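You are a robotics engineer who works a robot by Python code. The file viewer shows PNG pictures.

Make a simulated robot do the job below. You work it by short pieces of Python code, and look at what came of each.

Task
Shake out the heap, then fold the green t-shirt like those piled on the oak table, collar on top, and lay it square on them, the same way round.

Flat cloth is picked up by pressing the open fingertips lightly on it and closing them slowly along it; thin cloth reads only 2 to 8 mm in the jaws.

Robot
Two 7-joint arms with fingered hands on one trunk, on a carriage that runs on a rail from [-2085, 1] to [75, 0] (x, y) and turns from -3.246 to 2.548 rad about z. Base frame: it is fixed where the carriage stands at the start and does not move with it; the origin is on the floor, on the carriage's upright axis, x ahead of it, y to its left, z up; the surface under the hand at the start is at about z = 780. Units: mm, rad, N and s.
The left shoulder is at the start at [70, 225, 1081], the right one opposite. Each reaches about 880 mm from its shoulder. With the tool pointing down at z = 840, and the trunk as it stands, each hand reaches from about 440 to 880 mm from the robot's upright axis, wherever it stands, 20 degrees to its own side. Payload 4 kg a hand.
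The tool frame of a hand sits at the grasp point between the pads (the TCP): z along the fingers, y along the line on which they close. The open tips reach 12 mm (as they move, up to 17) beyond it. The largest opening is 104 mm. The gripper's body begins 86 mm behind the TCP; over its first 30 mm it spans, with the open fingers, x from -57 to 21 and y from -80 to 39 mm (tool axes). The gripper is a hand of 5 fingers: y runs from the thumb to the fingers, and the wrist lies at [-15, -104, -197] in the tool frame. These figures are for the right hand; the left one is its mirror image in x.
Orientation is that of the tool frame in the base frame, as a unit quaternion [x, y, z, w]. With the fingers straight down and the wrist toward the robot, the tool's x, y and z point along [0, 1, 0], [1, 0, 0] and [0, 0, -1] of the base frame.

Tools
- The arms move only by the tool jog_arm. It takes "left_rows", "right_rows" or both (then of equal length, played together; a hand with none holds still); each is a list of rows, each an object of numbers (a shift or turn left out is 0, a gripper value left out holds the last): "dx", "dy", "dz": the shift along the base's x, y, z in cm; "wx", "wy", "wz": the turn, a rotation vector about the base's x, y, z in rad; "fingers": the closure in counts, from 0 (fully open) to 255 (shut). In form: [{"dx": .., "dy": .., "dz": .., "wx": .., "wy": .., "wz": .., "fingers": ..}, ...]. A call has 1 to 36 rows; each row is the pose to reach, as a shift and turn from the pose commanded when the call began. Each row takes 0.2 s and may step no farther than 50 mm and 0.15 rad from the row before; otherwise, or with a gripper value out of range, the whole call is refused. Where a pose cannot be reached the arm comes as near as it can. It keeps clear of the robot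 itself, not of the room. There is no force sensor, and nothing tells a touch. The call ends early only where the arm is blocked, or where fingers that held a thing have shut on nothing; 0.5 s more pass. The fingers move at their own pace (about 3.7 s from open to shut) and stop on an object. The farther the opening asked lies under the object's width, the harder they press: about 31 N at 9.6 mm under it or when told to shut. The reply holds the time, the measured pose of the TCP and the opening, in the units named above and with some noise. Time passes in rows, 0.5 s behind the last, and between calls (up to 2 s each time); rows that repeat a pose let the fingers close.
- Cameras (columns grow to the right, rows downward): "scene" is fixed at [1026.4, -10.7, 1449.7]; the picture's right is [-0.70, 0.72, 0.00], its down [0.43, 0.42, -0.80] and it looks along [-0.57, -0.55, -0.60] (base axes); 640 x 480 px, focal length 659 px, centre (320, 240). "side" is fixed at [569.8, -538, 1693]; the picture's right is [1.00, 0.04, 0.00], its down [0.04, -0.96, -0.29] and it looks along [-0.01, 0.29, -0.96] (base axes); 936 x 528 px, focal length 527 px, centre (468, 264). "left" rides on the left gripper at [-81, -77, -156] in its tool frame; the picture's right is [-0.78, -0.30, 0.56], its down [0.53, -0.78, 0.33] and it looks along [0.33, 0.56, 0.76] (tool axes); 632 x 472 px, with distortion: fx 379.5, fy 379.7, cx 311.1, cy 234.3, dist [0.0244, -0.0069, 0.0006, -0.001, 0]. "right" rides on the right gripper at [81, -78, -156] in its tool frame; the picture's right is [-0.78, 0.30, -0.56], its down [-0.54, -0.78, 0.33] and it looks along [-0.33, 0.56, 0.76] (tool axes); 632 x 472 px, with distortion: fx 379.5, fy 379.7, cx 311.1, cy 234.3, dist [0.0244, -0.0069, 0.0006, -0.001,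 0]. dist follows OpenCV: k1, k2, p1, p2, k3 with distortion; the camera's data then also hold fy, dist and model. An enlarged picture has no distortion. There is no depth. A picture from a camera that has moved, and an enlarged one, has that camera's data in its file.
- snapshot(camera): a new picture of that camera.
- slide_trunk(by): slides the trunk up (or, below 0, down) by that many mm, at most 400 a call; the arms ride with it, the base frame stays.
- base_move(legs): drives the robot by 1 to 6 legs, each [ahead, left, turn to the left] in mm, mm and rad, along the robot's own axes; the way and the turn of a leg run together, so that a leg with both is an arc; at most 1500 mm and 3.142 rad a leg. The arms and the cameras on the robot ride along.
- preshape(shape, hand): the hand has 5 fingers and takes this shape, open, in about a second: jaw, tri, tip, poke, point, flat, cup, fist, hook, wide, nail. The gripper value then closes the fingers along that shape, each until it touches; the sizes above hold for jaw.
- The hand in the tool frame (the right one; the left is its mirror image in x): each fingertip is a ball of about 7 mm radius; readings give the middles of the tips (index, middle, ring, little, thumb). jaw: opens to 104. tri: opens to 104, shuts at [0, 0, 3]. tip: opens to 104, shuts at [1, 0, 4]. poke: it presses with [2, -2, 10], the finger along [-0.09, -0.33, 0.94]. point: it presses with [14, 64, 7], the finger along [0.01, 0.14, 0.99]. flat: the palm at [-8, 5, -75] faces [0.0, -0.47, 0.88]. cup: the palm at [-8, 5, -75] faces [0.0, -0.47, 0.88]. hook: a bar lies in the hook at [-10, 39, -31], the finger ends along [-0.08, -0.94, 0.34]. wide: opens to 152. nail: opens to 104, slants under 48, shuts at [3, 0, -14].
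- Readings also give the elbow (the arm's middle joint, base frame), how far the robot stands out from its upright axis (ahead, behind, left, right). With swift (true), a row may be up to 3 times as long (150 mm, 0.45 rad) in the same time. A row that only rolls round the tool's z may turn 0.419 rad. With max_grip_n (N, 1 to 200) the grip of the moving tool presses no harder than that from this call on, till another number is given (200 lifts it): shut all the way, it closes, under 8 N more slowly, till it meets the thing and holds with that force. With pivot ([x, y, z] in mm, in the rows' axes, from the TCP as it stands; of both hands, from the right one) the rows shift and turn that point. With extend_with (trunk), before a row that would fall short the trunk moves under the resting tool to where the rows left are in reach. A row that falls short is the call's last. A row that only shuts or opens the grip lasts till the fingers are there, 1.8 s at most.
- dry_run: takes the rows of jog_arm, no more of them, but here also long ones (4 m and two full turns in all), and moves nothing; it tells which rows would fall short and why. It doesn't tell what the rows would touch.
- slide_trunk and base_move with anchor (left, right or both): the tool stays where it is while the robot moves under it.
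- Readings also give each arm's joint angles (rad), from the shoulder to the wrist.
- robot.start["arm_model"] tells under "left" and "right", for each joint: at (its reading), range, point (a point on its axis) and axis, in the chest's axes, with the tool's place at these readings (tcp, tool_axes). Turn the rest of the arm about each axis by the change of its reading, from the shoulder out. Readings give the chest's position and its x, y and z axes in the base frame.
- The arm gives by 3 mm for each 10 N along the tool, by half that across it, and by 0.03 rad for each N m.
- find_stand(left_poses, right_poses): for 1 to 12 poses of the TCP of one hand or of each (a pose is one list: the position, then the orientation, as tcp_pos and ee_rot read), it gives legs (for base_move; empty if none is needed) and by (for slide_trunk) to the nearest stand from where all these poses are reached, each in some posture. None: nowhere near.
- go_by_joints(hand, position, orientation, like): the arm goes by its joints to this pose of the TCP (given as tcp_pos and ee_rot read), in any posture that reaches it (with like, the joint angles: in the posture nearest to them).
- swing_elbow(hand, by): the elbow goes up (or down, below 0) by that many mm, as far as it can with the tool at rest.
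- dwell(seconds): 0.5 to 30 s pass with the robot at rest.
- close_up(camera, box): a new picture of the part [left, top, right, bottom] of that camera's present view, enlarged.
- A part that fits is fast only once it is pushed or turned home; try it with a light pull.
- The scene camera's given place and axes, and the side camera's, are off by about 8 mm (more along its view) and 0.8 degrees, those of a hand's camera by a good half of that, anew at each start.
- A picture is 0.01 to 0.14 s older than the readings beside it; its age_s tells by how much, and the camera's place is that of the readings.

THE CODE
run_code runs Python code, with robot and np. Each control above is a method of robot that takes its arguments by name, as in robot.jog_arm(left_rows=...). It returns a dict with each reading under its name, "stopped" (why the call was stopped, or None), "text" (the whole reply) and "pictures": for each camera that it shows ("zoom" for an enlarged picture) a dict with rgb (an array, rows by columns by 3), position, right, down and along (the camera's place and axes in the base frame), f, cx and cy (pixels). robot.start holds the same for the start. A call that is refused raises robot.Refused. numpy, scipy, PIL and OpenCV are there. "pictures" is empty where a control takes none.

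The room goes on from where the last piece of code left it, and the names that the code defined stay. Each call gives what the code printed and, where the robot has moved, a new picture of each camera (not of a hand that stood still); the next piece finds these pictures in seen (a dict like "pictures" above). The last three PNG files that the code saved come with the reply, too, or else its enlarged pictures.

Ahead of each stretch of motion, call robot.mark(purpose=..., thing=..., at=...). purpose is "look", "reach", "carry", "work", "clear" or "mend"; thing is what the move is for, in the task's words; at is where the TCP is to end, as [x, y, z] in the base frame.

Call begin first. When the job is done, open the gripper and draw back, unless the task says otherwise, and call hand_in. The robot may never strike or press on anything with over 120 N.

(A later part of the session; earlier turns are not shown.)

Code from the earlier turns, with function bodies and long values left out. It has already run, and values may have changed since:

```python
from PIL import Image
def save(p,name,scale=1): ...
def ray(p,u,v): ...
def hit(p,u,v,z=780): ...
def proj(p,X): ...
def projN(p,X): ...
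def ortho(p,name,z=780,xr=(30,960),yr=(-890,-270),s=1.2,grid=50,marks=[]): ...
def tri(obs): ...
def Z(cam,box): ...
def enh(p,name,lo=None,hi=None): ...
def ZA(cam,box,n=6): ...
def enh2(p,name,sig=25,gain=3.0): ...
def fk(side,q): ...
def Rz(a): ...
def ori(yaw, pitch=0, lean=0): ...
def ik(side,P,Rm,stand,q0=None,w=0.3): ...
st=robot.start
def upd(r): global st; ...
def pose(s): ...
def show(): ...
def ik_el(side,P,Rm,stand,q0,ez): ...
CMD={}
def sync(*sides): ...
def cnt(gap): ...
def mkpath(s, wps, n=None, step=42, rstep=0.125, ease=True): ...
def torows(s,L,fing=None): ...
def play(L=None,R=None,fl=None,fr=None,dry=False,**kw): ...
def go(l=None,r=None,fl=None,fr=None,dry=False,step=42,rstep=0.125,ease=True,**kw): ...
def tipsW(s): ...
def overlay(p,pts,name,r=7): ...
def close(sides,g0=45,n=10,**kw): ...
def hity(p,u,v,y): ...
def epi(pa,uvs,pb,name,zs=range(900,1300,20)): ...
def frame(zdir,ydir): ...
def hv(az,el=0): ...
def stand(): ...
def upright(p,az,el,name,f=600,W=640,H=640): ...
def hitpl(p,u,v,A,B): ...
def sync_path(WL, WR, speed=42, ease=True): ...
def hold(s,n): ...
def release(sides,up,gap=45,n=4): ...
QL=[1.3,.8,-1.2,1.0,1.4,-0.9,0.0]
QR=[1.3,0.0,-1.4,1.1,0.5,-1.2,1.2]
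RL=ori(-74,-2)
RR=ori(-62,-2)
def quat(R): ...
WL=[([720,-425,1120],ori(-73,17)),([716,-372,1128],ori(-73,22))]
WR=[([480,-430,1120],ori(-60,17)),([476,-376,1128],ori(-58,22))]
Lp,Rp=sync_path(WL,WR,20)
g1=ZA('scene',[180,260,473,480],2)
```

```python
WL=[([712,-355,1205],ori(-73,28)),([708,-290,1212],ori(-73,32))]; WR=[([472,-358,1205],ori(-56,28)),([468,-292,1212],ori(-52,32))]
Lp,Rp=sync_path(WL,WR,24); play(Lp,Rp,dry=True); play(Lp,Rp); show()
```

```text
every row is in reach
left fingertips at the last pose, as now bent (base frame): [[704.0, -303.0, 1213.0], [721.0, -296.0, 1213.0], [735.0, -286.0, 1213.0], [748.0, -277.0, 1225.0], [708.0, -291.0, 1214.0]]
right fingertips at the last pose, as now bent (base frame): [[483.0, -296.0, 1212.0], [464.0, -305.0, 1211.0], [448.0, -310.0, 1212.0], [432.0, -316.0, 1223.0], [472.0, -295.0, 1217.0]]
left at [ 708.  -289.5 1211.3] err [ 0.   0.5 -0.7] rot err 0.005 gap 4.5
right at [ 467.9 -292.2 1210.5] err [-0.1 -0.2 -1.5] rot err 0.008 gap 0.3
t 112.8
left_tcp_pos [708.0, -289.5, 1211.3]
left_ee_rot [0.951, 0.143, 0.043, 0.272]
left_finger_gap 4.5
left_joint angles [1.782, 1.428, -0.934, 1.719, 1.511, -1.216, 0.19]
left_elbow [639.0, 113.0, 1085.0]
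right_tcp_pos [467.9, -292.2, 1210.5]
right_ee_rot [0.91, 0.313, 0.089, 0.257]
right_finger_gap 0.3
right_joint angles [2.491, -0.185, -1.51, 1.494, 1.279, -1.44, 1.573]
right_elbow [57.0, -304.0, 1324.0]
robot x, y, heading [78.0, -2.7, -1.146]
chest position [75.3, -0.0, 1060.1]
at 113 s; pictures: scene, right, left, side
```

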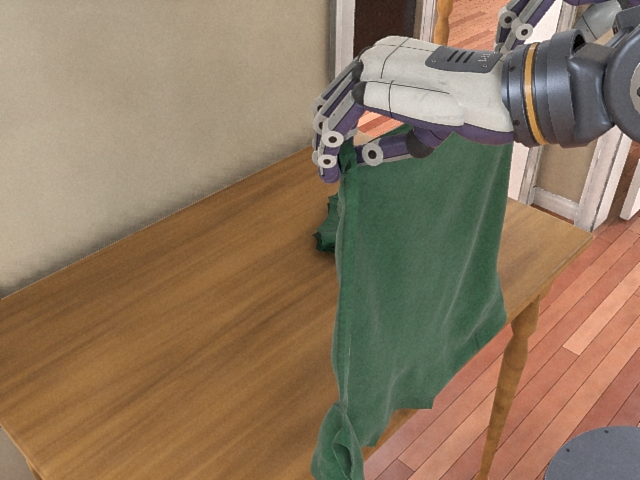

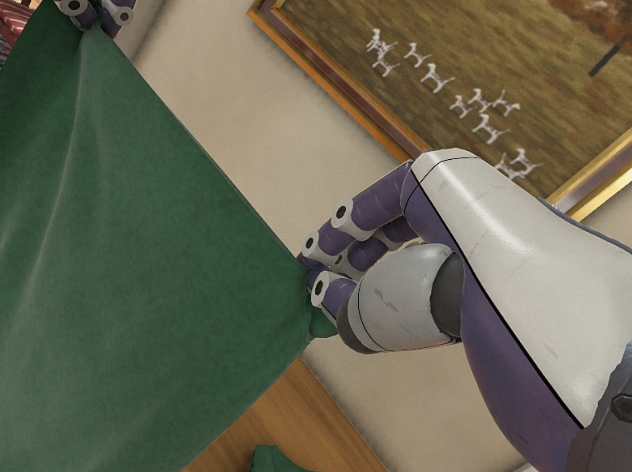

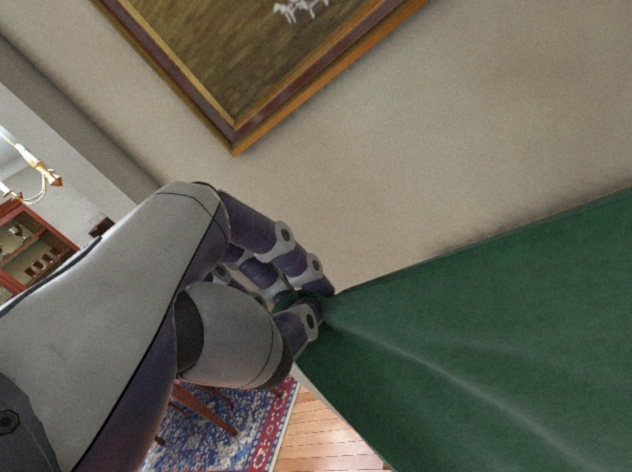

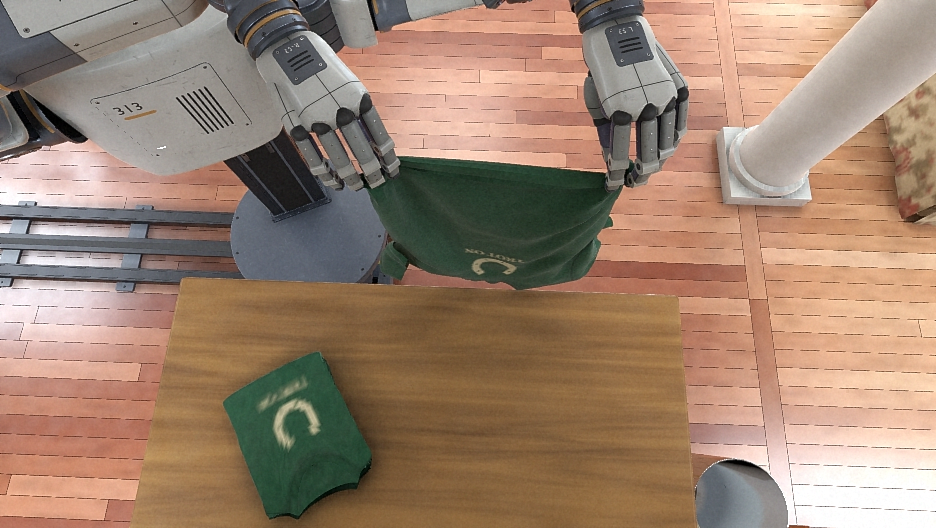

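```python
robot.mark(purpose='carry',thing='green t-shirt (lay it out flat, front down)',at=[590,-700,804])
stroke=[(-272,1150,-73,-52,28),(-345,1110,-73,-54,24),(-480,1000,-72,-56,22),(-620,885,-69,-56,28),(-698,805,-66,-55,34)]
WL=[([708,y,z],ori(a,p)) for y,z,a,b,p in stroke]; WR=[([468,y-3,z],ori(b,p)) for y,z,a,b,p in stroke]
Lp,Rp=sync_path(WL,WR,[28,30,36,36,24]); print(len(Lp)); play(Lp,Rp,dry=True)
```

```text
21
every row is in reach
left fingertips at the last pose, as now bent (base frame): [[705.0, -711.0, 806.0], [722.0, -702.0, 807.0], [734.0, -691.0, 806.0], [746.0, -679.0, 818.0], [708.0, -699.0, 807.0]]
right fingertips at the last pose, as now bent (base frame): [[482.0, -706.0, 805.0], [464.0, -714.0, 804.0], [446.0, -717.0, 804.0], [431.0, -723.0, 816.0], [471.0, -704.0, 810.0]]
at 115 s; pictures: scene, side
```

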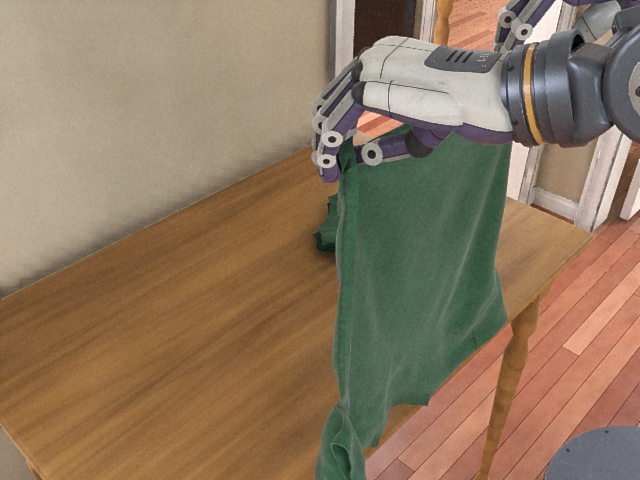

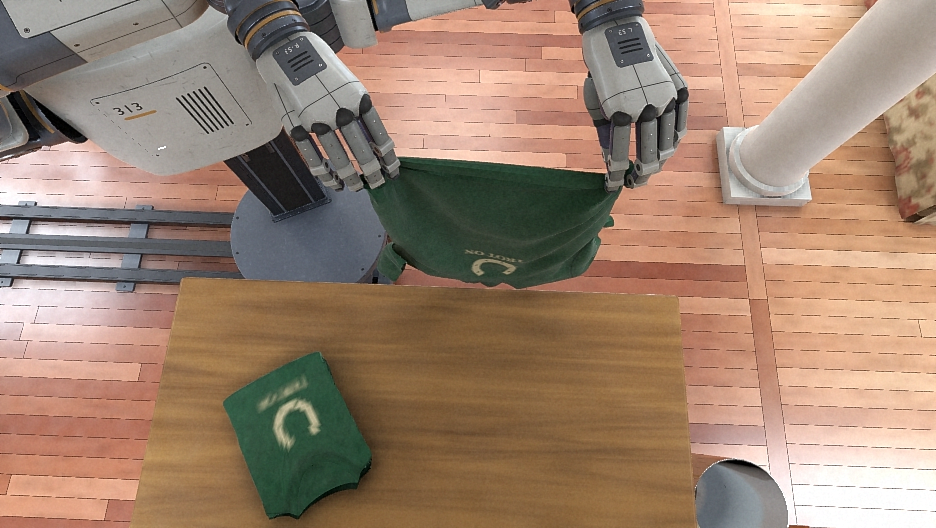

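```python
play(Lp,Rp); show()
g3=ZA('side',[330,240,680,528],2); ortho(g3,'o1.png',z=785,xr=(330,860),yr=(-710,-240),s=1.8)
```

```text
left at [ 707.8 -697.9  804.4] err [-0.2  0.1 -0.6] rot err 0.003 gap 4.5
right at [ 468.5 -700.9  803.2] err [ 0.5  0.1 -1.8] rot err 0.002 gap 0.3
t 120.4
left_tcp_pos [707.8, -697.9, 804.4]
left_ee_rot [0.935, 0.2, 0.061, 0.287]
left_finger_gap 4.5
left_joint angles [1.271, 0.326, -1.262, 0.445, 0.744, -0.19, 0.541]
left_elbow [522.0, -220.0, 968.0]
right_tcp_pos [468.5, -700.9, 803.2]
right_ee_rot [0.912, 0.288, 0.088, 0.278]
right_finger_gap 0.3
right_joint angles [1.443, 0.009, -1.887, 0.908, 0.223, -0.675, 1.686]
right_elbow [53.0, -457.0, 1010.0]
robot x, y, heading [78.0, -2.7, -1.146]
chest position [75.3, 0.1, 1059.4]
at 121 s; pictures: scene, right, left, side, o1.png
```

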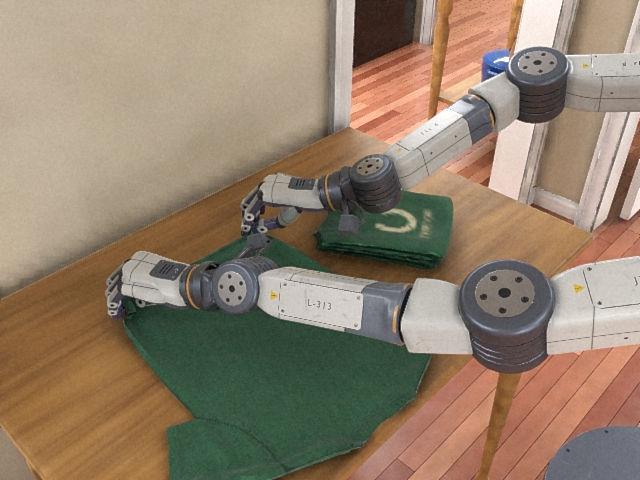

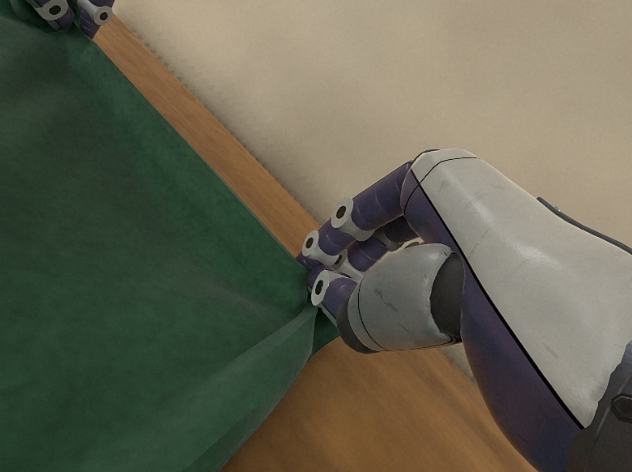

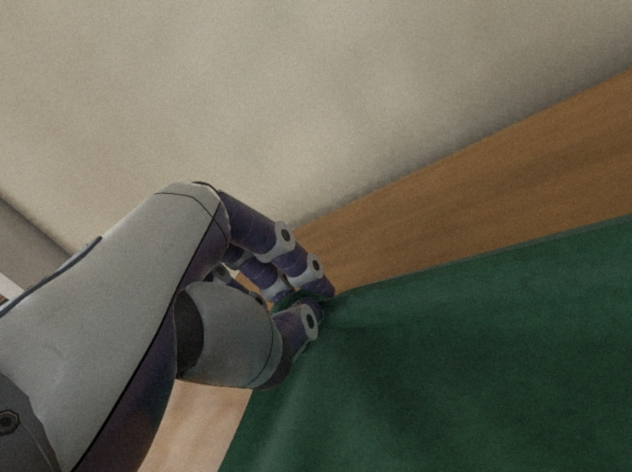

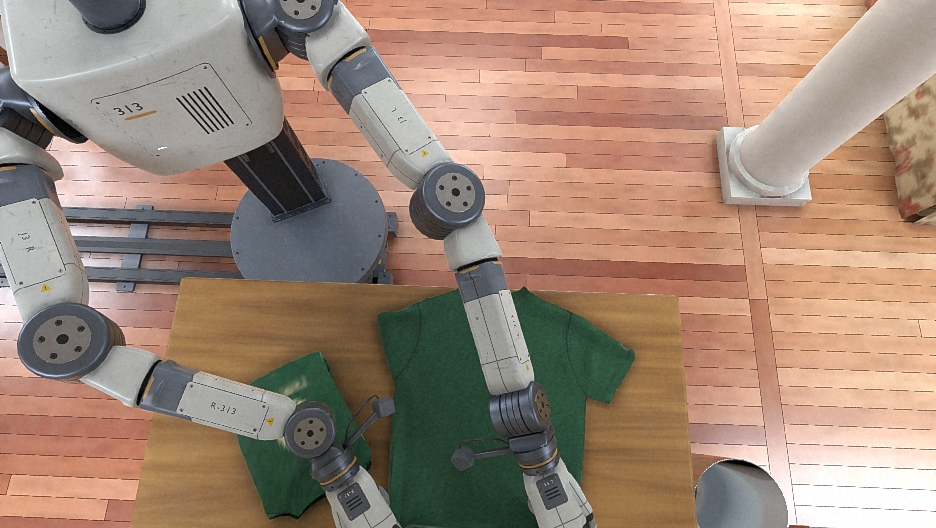

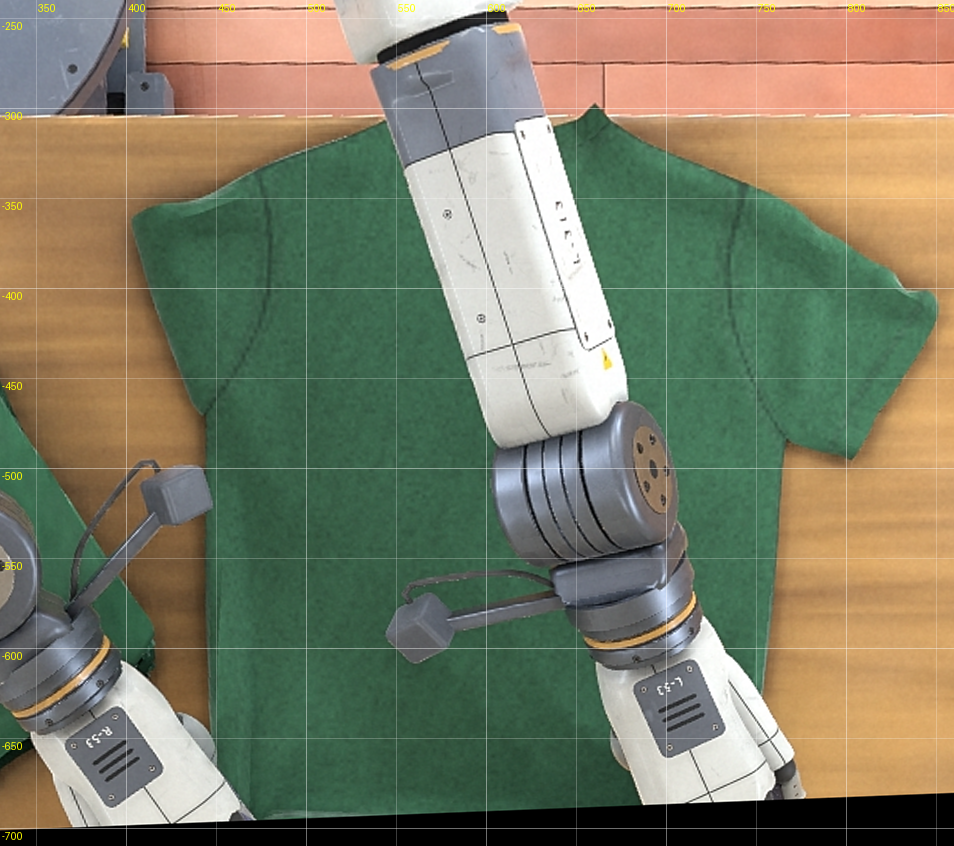

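```python
robot.mark(purpose='clear',thing='green t-shirt (hem)',at=[590,-690,880])
def open_rows(s,gap=34,shift=0.5,up=4,n=5):
    p,R=CMD[s]; g0=st[s+'_finger_gap']
    return [(p+R[:,1]*shift*(gap-g0)*(i+1)/n*0.999+np.array([0,0,up*(i+1)/n]),R) for i in range(n)],[cnt(g0+(gap-g0)*(i+1)/n) for i in range(n)]
L,fl=open_rows('left',32,0.2,5); R,fr=open_rows('right',32,0.2,5)
play(L,R,fl,fr)
go(l=[([700,-690,880],ori(-64,30))],r=[([462,-690,875],ori(-45,20))],fl=cnt(42),fr=cnt(42),step=28)
for th in [-65.5,-45,-35,-28,-20]:
    S_=(75,th,1060); print(th)
    print('  R',ik('right',[450,-662,791],ori(-8,0),S_,QR),ik('right',[580,-662,803],ori(-8,-5),S_,QR))
    print('  L',ik('left',[420,-380,791],ori(-15,0),S_,QL),ik('left',[615,-380,805],ori(-15,-10),S_,QL))
```

```text
left at [ 709.7 -702.3  812.3] err [-0.2 -0.1 -0.8] rot err 0.005 gap 30.9
right at [ 471.  -706.   811.4] err [-0.  -0.7 -2.1] rot err 0.002 gap 31.8
left at [ 700.  -690.   879.7] err [ 0.   0.  -0.3] rot err 0.005 gap 41.7
right at [ 462.1 -689.8  873.8] err [ 0.1  0.2 -1.2] rot err 0.002 gap 41.7
-65.5
  R (array([ 1.44, -0.24, -1.34,  0.12,  1.75, -0.94, -0.81]), 11.1, array([ 124., -411., 1022.])) (array([ 1.45, -0.37, -1.57,  0.15,  1.79, -0.7 , -0.59]), 86.9, array([ 156., -378., 1024.]))
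  L (array([ 1.37,  0.6 , -1.58,  2.06,  0.88, -1.98,  2.24]), 0.0, array([ 587., -158., 1002.])) (array([ 1.28,  0.98, -1.31,  1.76,  0.94, -1.64,  1.61]), 0.0, array([ 638.,  -39., 1005.]))
-45
  R (array([ 1.18,  0.51, -0.99,  1.02,  1.27, -1.08, -0.31]), 0.0, array([  59., -519.,  956.])) (array([ 1.46, -0.02, -1.17,  0.12,  1.46, -0.94, -0.61]), 25.9, array([ 223., -430., 1031.]))
  L (array([ 1.43,  0.15, -1.64,  1.74,  0.86, -1.84,  2.07]), 0.0, array([ 543., -106., 1012.])) (array([ 1.37,  0.41, -1.39,  1.39,  0.9 , -1.59,  1.46]), 0.0, array([ 588.,  -30., 1000.]))
-35
  R (array([ 1.1 ,  0.83, -0.98,  1.25,  1.32, -1.04, -0.19]), 0.0, array([  46., -548.,  961.])) (array([ 1.41,  0.22, -0.85,  0.26,  1.15, -1.09, -0.56]), 0.0, array([ 242., -464., 1018.]))
  L (array([ 1.24, -0.06, -1.46,  1.59,  0.61, -1.91,  1.81]), 0.0, array([500., -74., 953.])) (array([ 1.41,  0.13, -1.44,  1.16,  0.92, -1.51,  1.37]), 0.0, array([ 551.,  -27., 1009.]))
-28
  R (array([ 1.06,  1.06, -1.02,  1.37,  1.4 , -0.97, -0.14]), 0.0, array([  40., -563.,  980.])) (array([ 1.28,  0.54, -0.92,  0.69,  1.21, -1.15, -0.34]), 0.0, array([ 212., -511.,  985.]))
  L (array([ 1.23, -0.21, -1.47,  1.47,  0.58, -1.85,  1.73]), 0.0, array([475., -59., 952.])) (array([ 1.43, -0.07, -1.46,  0.98,  0.93, -1.45,  1.28]), 0.0, array([ 518.,  -29., 1014.]))
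-20
  R (array([ 1.08,  1.33, -1.18,  1.47,  1.53, -0.83, -0.11]), 0.0, array([  38., -573., 1020.])) (array([ 1.19,  0.82, -0.93,  0.93,  1.27, -1.14, -0.23]), 0.0, array([ 199., -538.,  980.]))
  L (array([ 1.25, -0.36, -1.51,  1.35,  0.6 , -1.77,  1.67]), 0.0, array([448., -44., 964.])) (array([ 1.45, -0.32, -1.5 ,  0.71,  0.98, -1.36,  1.16]), 0.0, array([ 470.,  -38., 1024.]))
at 123 s; pictures: scene, right, left, side
```

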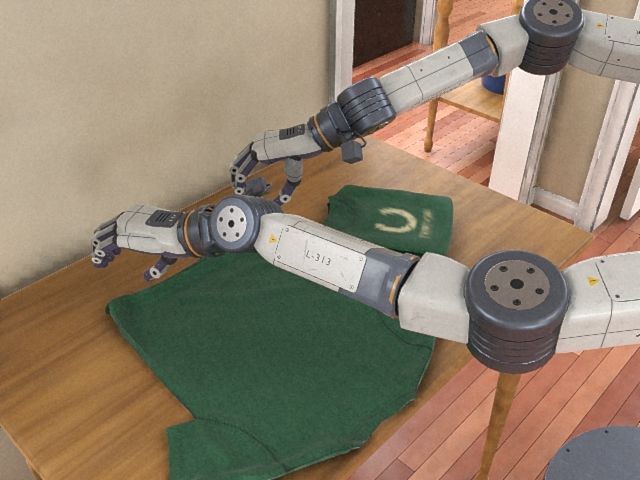

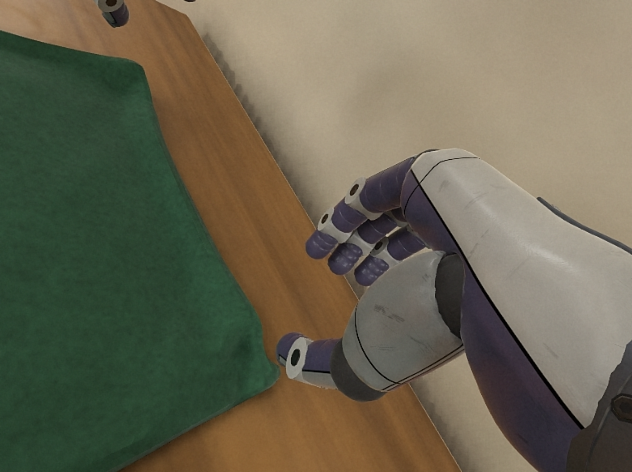

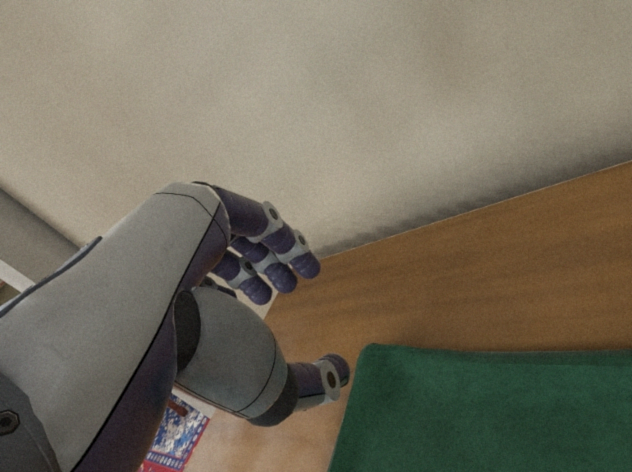

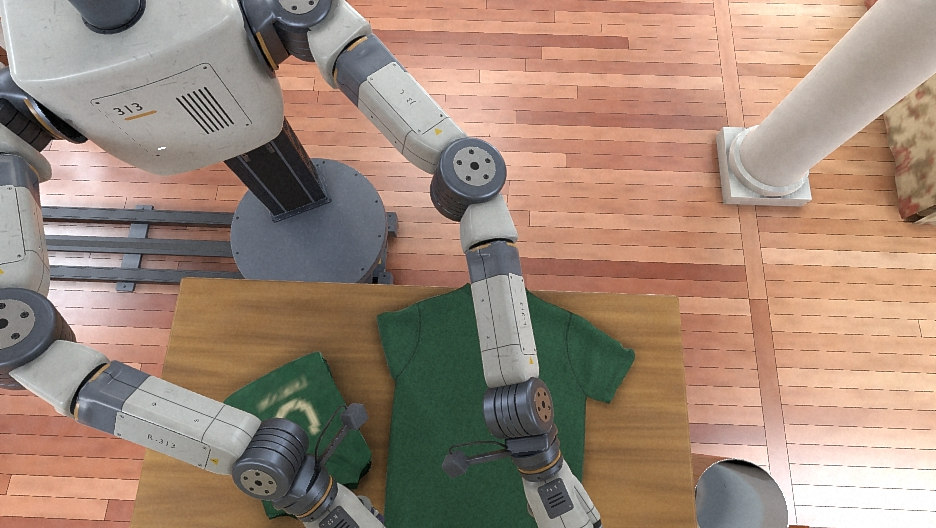

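```python
hemL=robot.snapshot(camera='left')['pictures']['left']; hemR=robot.snapshot(camera='right')['pictures']['right']
robot.mark(purpose='reach',thing='green t-shirt (side edge by the pile: sleeve and hem)',at=[435,-520,791])
WL=[([600,-500,910],ori(-45,12)),([425,-380,880],ori(-22,0))]; WR=[([445,-665,875],ori(-28,8))]
go(l=WL,r=WR,dry=True); go(l=WL,r=WR)
upd(robot.base_move(legs=[[0,0,np.radians(-30)-st['robot x, y, heading'][2]]],anchor='both')); sync(); show()
g3=ZA('side',[330,240,680,528],2); g1=ZA('scene',[90,210,470,480],2)
ortho(g3,'o1.png',z=784,xr=(330,880),yr=(-760,-270),s=1.8); ortho(g1,'o2.png',z=784,xr=(330,880),yr=(-760,-270),s=1.8)
a=ortho(hemL,None,z=784,xr=(400,800),yr=(-760,-600),s=2.4,grid=25); b=ortho(hemR,None,z=784,xr=(400,800),yr=(-760,-600),s=2.4,grid=25)
Image.fromarray(np.vstack([np.array(a),np.array(b)])).save('o3.png')
```

```text
every row is in reach
left fingertips at the last pose, as now bent (base frame): [[449.0, -396.0, 875.0], [455.0, -380.0, 875.0], [462.0, -366.0, 879.0], [469.0, -351.0, 891.0], [398.0, -369.0, 876.0]]
right fingertips at the last pose, as now bent (base frame): [[473.0, -673.0, 873.0], [465.0, -688.0, 873.0], [456.0, -703.0, 877.0], [451.0, -717.0, 890.0], [420.0, -652.0, 867.0]]
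left at [ 425.6 -380.1  879. ] err [ 0.6 -0.1 -1. ] rot err 0.004 gap 42.0
right at [ 445.5 -664.1  873.4] err [ 0.5  0.9 -1.6] rot err 0.006 gap 41.7
t 131.6
left_tcp_pos [420.4, -384.6, 878.7]
left_ee_rot [0.832, 0.555, 0.003, -0.003]
left_finger_gap 42.0
left_joint angles [1.593, -0.122, -1.546, 1.564, 0.963, -1.747, 1.759]
left_elbow [507.0, -65.0, 1069.0]
right_tcp_pos [436.5, -669.8, 873.6]
right_ee_rot [0.859, 0.508, 0.037, 0.058]
right_finger_gap 41.7
right_joint angles [1.854, 1.136, -1.969, 1.597, 1.267, -0.728, 0.611]
right_elbow [1.0, -567.0, 1098.0]
robot x, y, heading [73.6, 1.2, -0.538]
chest position [75.2, 0.0, 1060.8]
at 132 s; pictures: scene, right, left, side, o1.png, o2.png, o3.png
```

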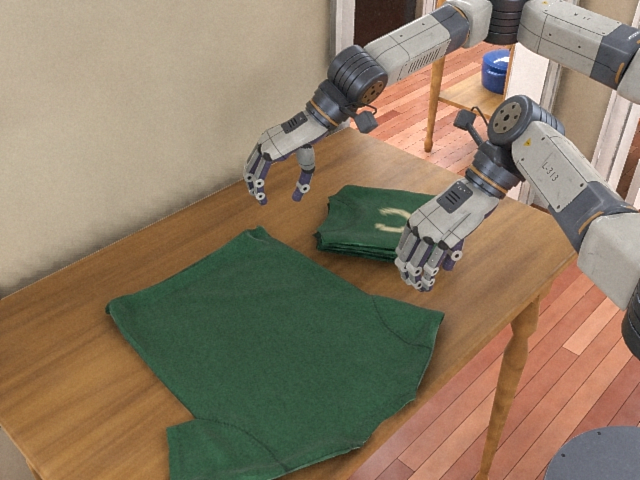

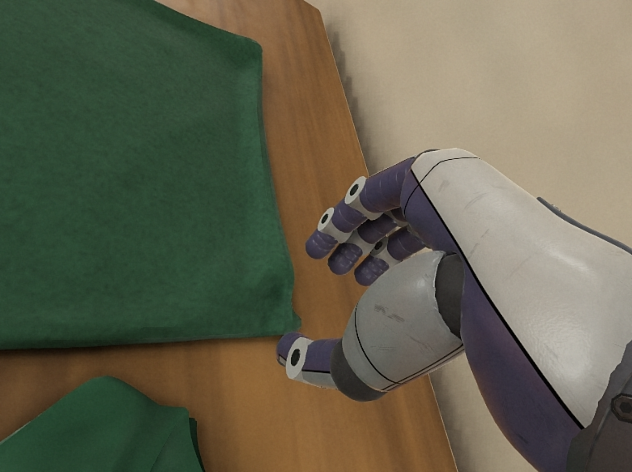

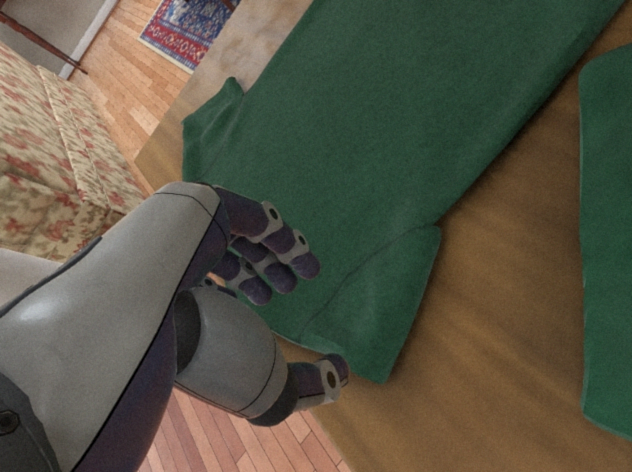

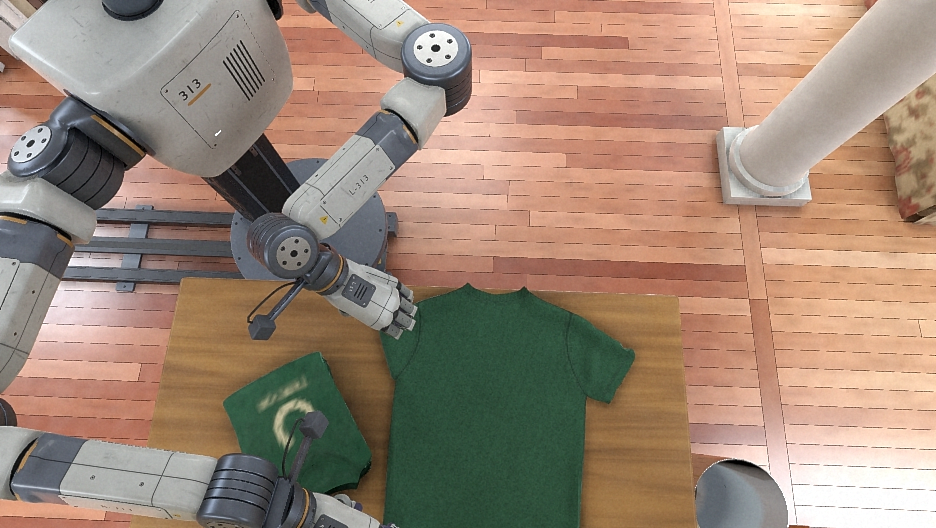

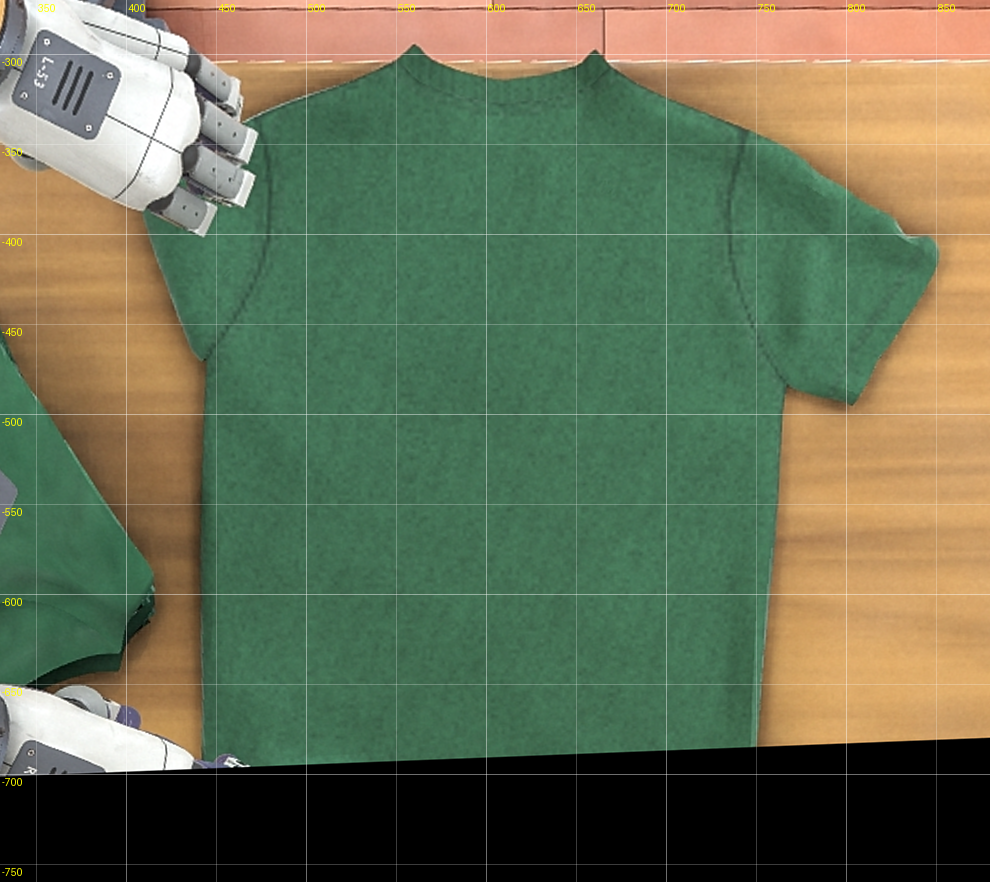

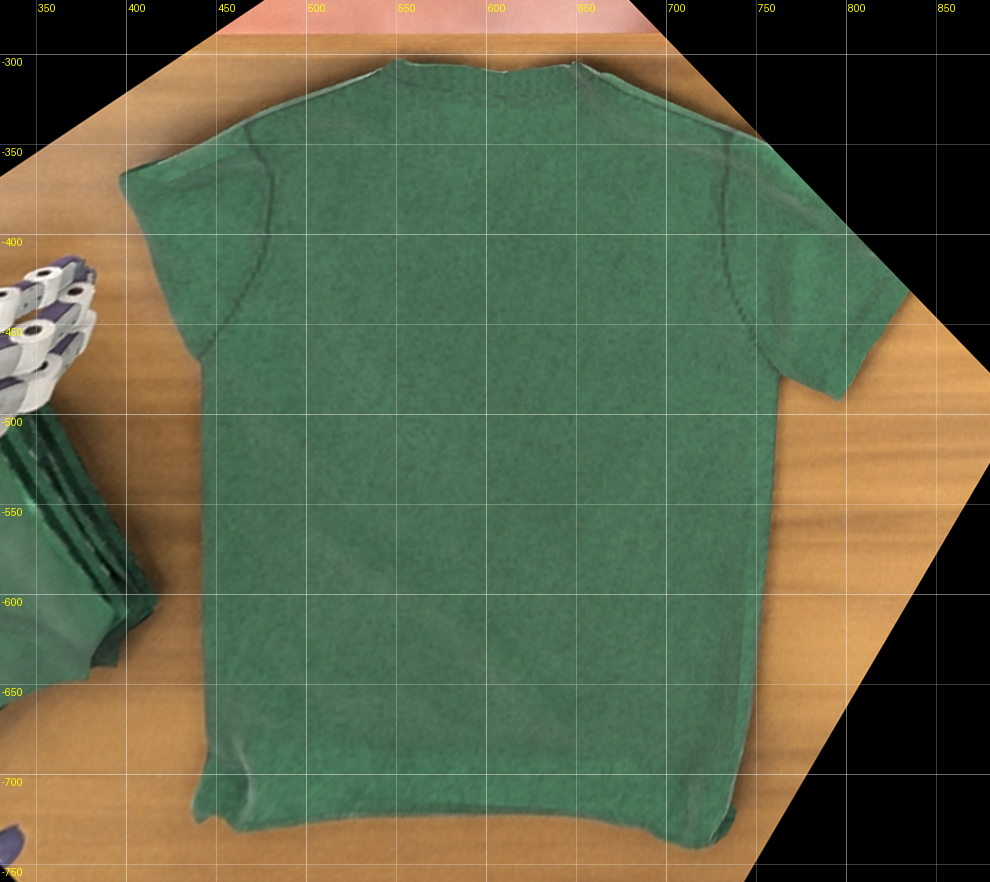

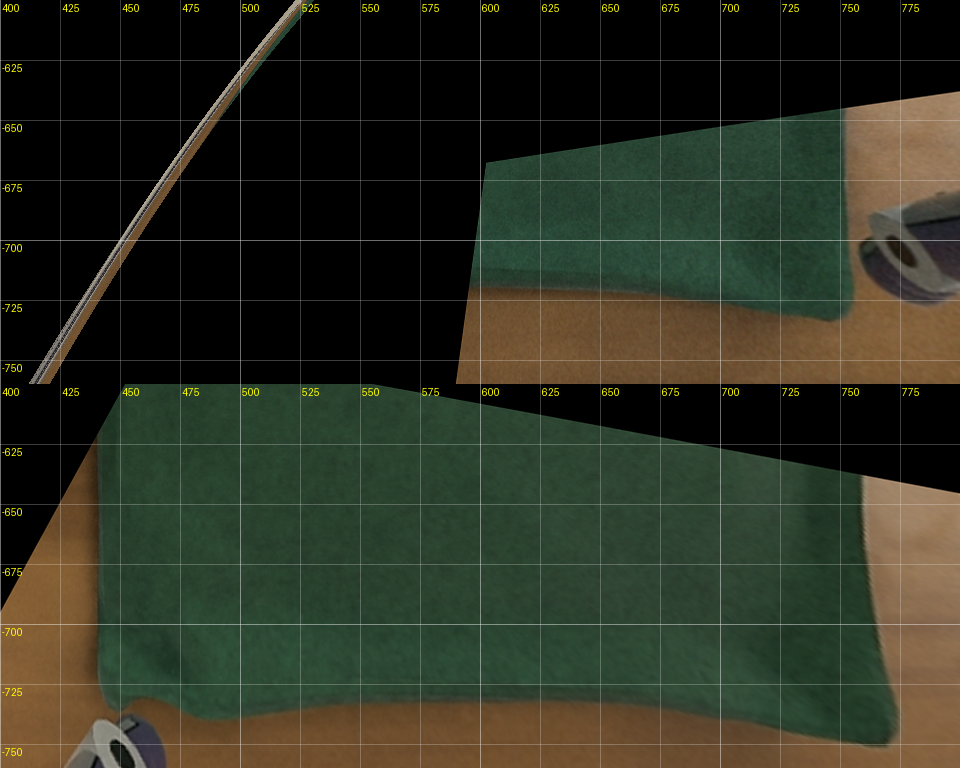

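```python
RL=ori(2,3); RR=ori(-8,3)
WL=[([421,-383,830],RL),([421,-383,793],RL)]; WR=[([451,-676,830],RR),([451,-676,792],RR)]
Lp,Rp=sync_path(WL,WR,[22,14]); play(Lp,Rp,dry=True); play(Lp,Rp)
print(tipsW('left').round(1),tipsW('right').round(1))
```

```text
every row is in reach
left fingertips at the last pose, as now bent (base frame): [[449.0, -388.0, 790.0], [449.0, -371.0, 790.0], [449.0, -355.0, 795.0], [449.0, -339.0, 807.0], [392.0, -384.0, 789.0]]
right fingertips at the last pose, as now bent (base frame): [[480.0, -674.0, 789.0], [477.0, -691.0, 789.0], [475.0, -708.0, 793.0], [475.0, -723.0, 806.0], [423.0, -672.0, 787.0]]
left at [ 421.  -382.9  793.7] err [0.  0.1 0.7] rot err 0.003 gap 42.0
right at [ 450.8 -676.1  792.3] err [-0.2 -0.1  0.3] rot err 0.002 gap 41.7
[[ 449.  -388.2  791.3]
 [ 449.2 -370.6  792.1]
 [ 449.  -355.   795.3]
 [ 448.8 -338.8  807.9]
 [ 392.7 -384.3  790.1]] [[ 479.2 -673.8  789.5]
 [ 477.4 -690.6  790.2]
 [ 474.6 -707.9  793.5]
 [ 475.  -723.5  806.2]
 [ 422.4 -672.5  786.9]]
at 134 s; pictures: scene, right, left, side
```

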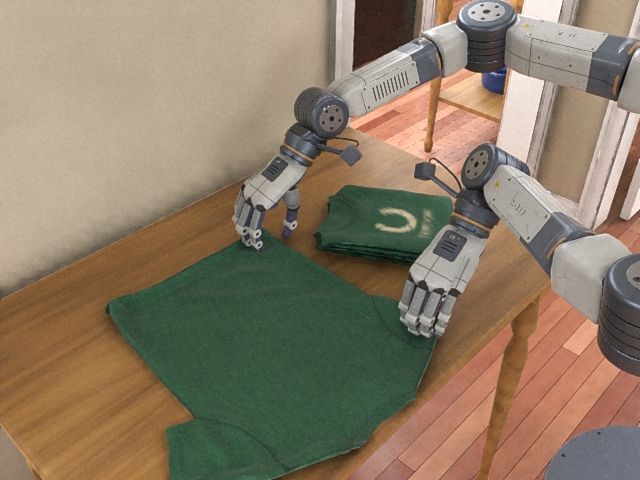

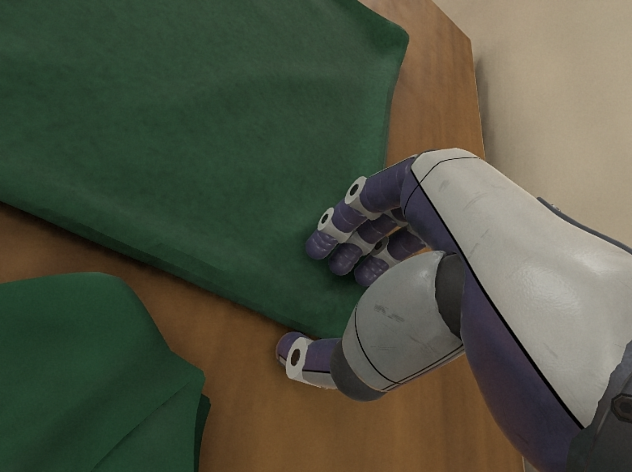

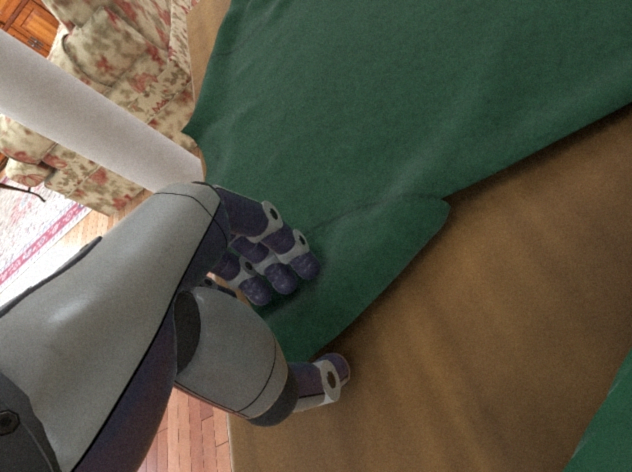

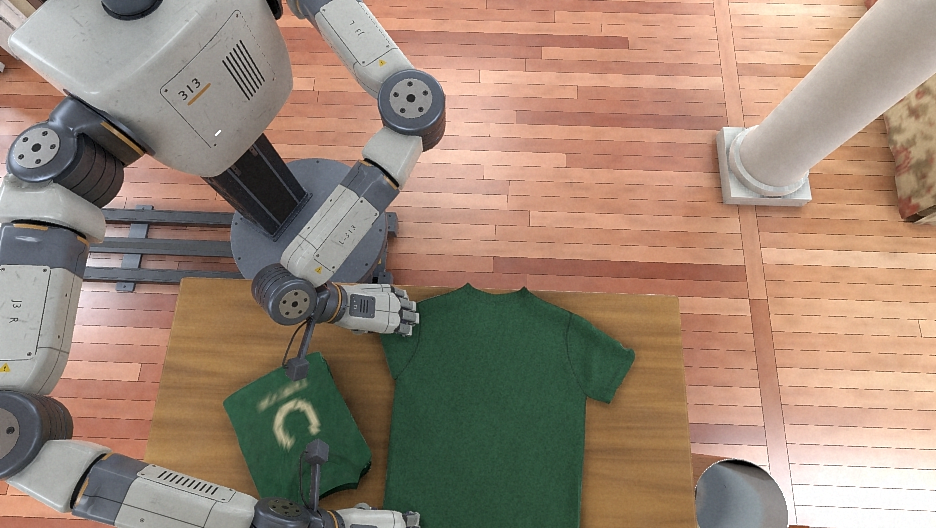

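```python
def close2(sides,g0=42,n=9,dz={}):
    f=[int(x) for x in np.linspace(cnt(g0),255,n+1)[1:]]+[255,255]
    def rows(s): return [(CMD[s][0]+np.array([0,0,dz.get(s,0)]),CMD[s][1])]*len(f)
    return play(rows('left') if 'l' in sides else None,rows('right') if 'r' in sides else None,f,f)
close2('lr',dz=dict(left=-2,right=-0.5))
print(st['left_fingertips'],st['right_fingertips'])
robot.mark(purpose='work',thing='green t-shirt (fold the first side in)',at=[520,-520,803])
WL=[([418,-383,828],None),([368,-381,845],None)]; WR=[([450,-676,828],None),([400,-674,845],None)]
WL=[(p,RL) for p,_ in WL]; WR=[(p,RR) for p,_ in WR]
Lp,Rp=sync_path(WL,WR,[16,18]); play(Lp,Rp,dry=True); play(Lp,Rp)
g3=ZA('side',[280,240,680,528],2); ortho(g3,'o1.png',z=784,xr=(280,860),yr=(-710,-270),s=1.7)
```

```text
left at [ 420.9 -383.   793.7] err [-0.1  0.   2.7] rot err 0.005 gap 7.8
right at [ 451.  -676.   791.7] err [0.  0.  0.2] rot err 0.002 gap 6.0
[[-0.6, 15.3, 3.7], [10.7, 9.1, 2.3], [26.6, 6.3, 0.8], [42.7, 7.6, -11.6], [-0.3, -0.2, -1.4]] [[3.0, 13.2, 4.2], [-11.3, 8.9, 3.0], [-27.6, 5.3, -1.2], [-43.2, 8.4, -12.0], [1.3, -0.4, -0.9]]
every row is in reach
left fingertips at the last pose, as now bent (base frame): [[383.0, -381.0, 842.0], [377.0, -370.0, 842.0], [373.0, -354.0, 845.0], [374.0, -338.0, 857.0], [368.0, -382.0, 846.0]]
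right fingertips at the last pose, as now bent (base frame): [[414.0, -673.0, 842.0], [408.0, -686.0, 842.0], [401.0, -701.0, 845.0], [400.0, -717.0, 857.0], [400.0, -673.0, 846.0]]
left at [ 368.2 -381.1  845. ] err [ 0.2 -0.1  0. ] rot err 0.003 gap 4.8
right at [ 400.9 -674.4  843.7] err [ 0.9 -0.4 -1.3] rot err 0.002 gap 1.8
at 140 s; pictures: scene, right, left, side, o1.png
```

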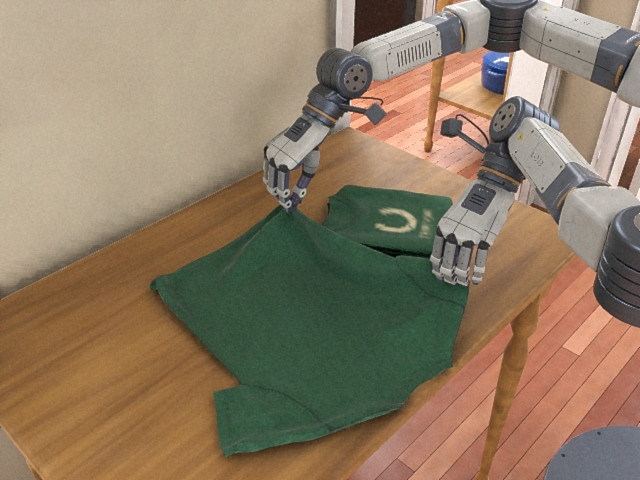

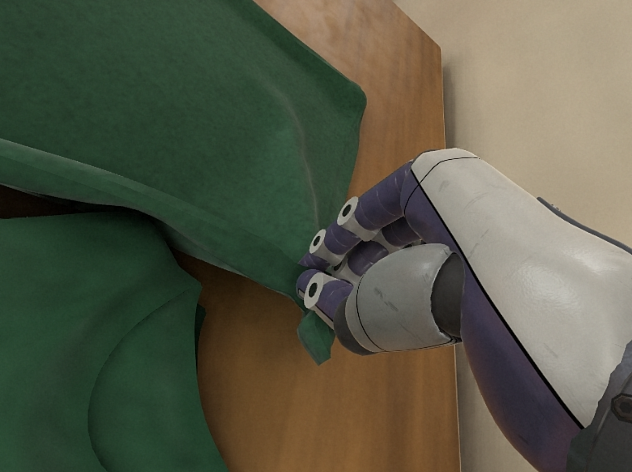

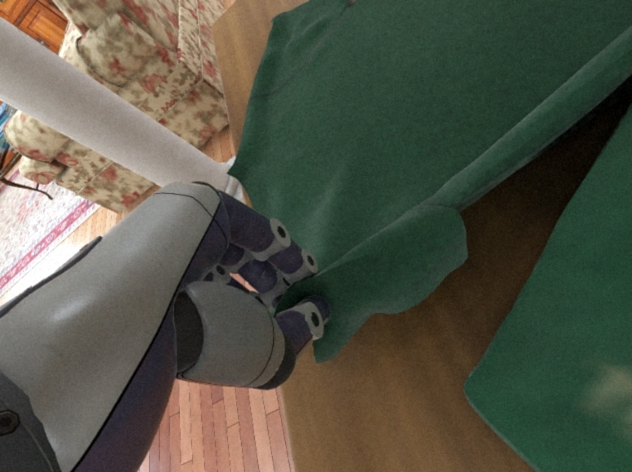

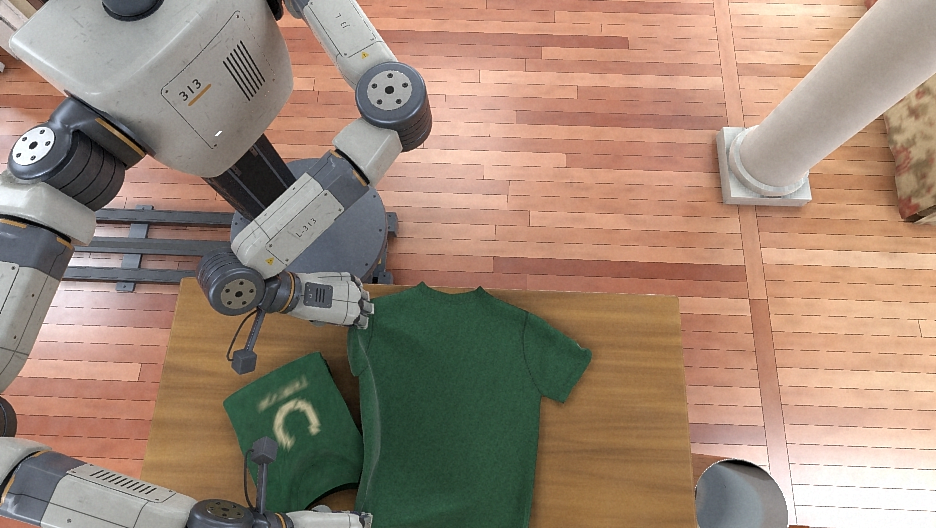

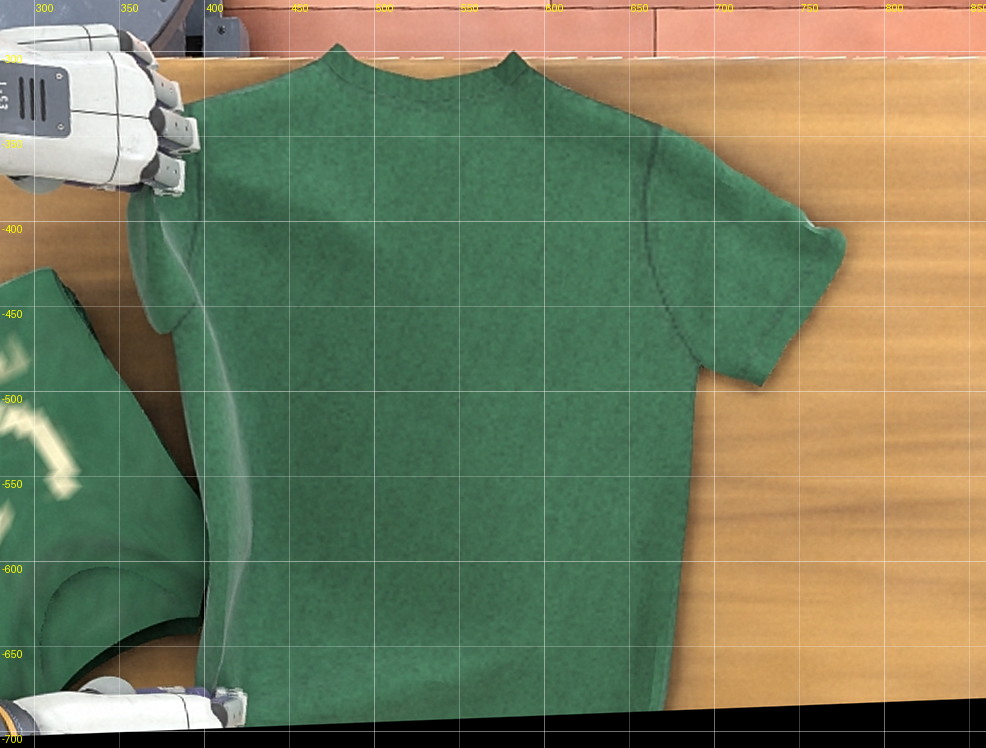

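```python
WL=[([430,-381,870],ori(0,-6)),([490,-382,848],ori(-4,-16)),([526,-383,808],ori(-8,-24))]
WR=[([433,-676,847],ori(-8,-5)),([459,-678,830],ori(-8,-14)),([472,-679,808],ori(-8,-21))]
Lp,Rp=sync_path(WL,WR,[22,22,16]); play(Lp,Rp,dry=True); play(Lp,Rp); show()
g3=ZA('side',[280,240,680,528],2); ortho(g3,'o1.png',z=788,xr=(330,800),yr=(-750,-270),s=1.9)
g1=ZA('scene',[140,190,500,460],2); enh(g1,'h1.png')
```

```text
every row is in reach
left fingertips at the last pose, as now bent (base frame): [[537.0, -390.0, 797.0], [532.0, -373.0, 804.0], [534.0, -357.0, 806.0], [543.0, -342.0, 816.0], [527.0, -386.0, 809.0]]
right fingertips at the last pose, as now bent (base frame): [[484.0, -676.0, 798.0], [472.0, -690.0, 806.0], [471.0, -706.0, 807.0], [475.0, -723.0, 817.0], [476.0, -675.0, 808.0]]
left at [ 525.8 -383.2  808.2] err [-0.2 -0.2  0.2] rot err 0.005 gap 4.8
right at [ 472.6 -679.2  807.9] err [ 0.6 -0.2 -0.1] rot err 0.003 gap 1.2
t 143.6
left_tcp_pos [525.8, -383.2, 808.2]
left_ee_rot [0.737, 0.643, -0.137, -0.155]
left_finger_gap 4.8
left_joint angles [1.482, -0.047, -1.525, 1.082, 1.241, -1.56, 1.529]
left_elbow [522.0, -45.0, 1032.0]
right_tcp_pos [472.6, -679.2, 807.9]
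right_ee_rot [0.742, 0.645, -0.121, -0.137]
right_finger_gap 1.2
right_joint angles [1.641, 0.651, -1.894, 0.775, 1.897, -1.15, -0.325]
right_elbow [166.0, -537.0, 1074.0]
robot x, y, heading [73.6, 1.2, -0.54]
chest position [75.4, 0.1, 1061.1]
at 144 s; pictures: scene, right, left, side, o1.png, h1.png
```

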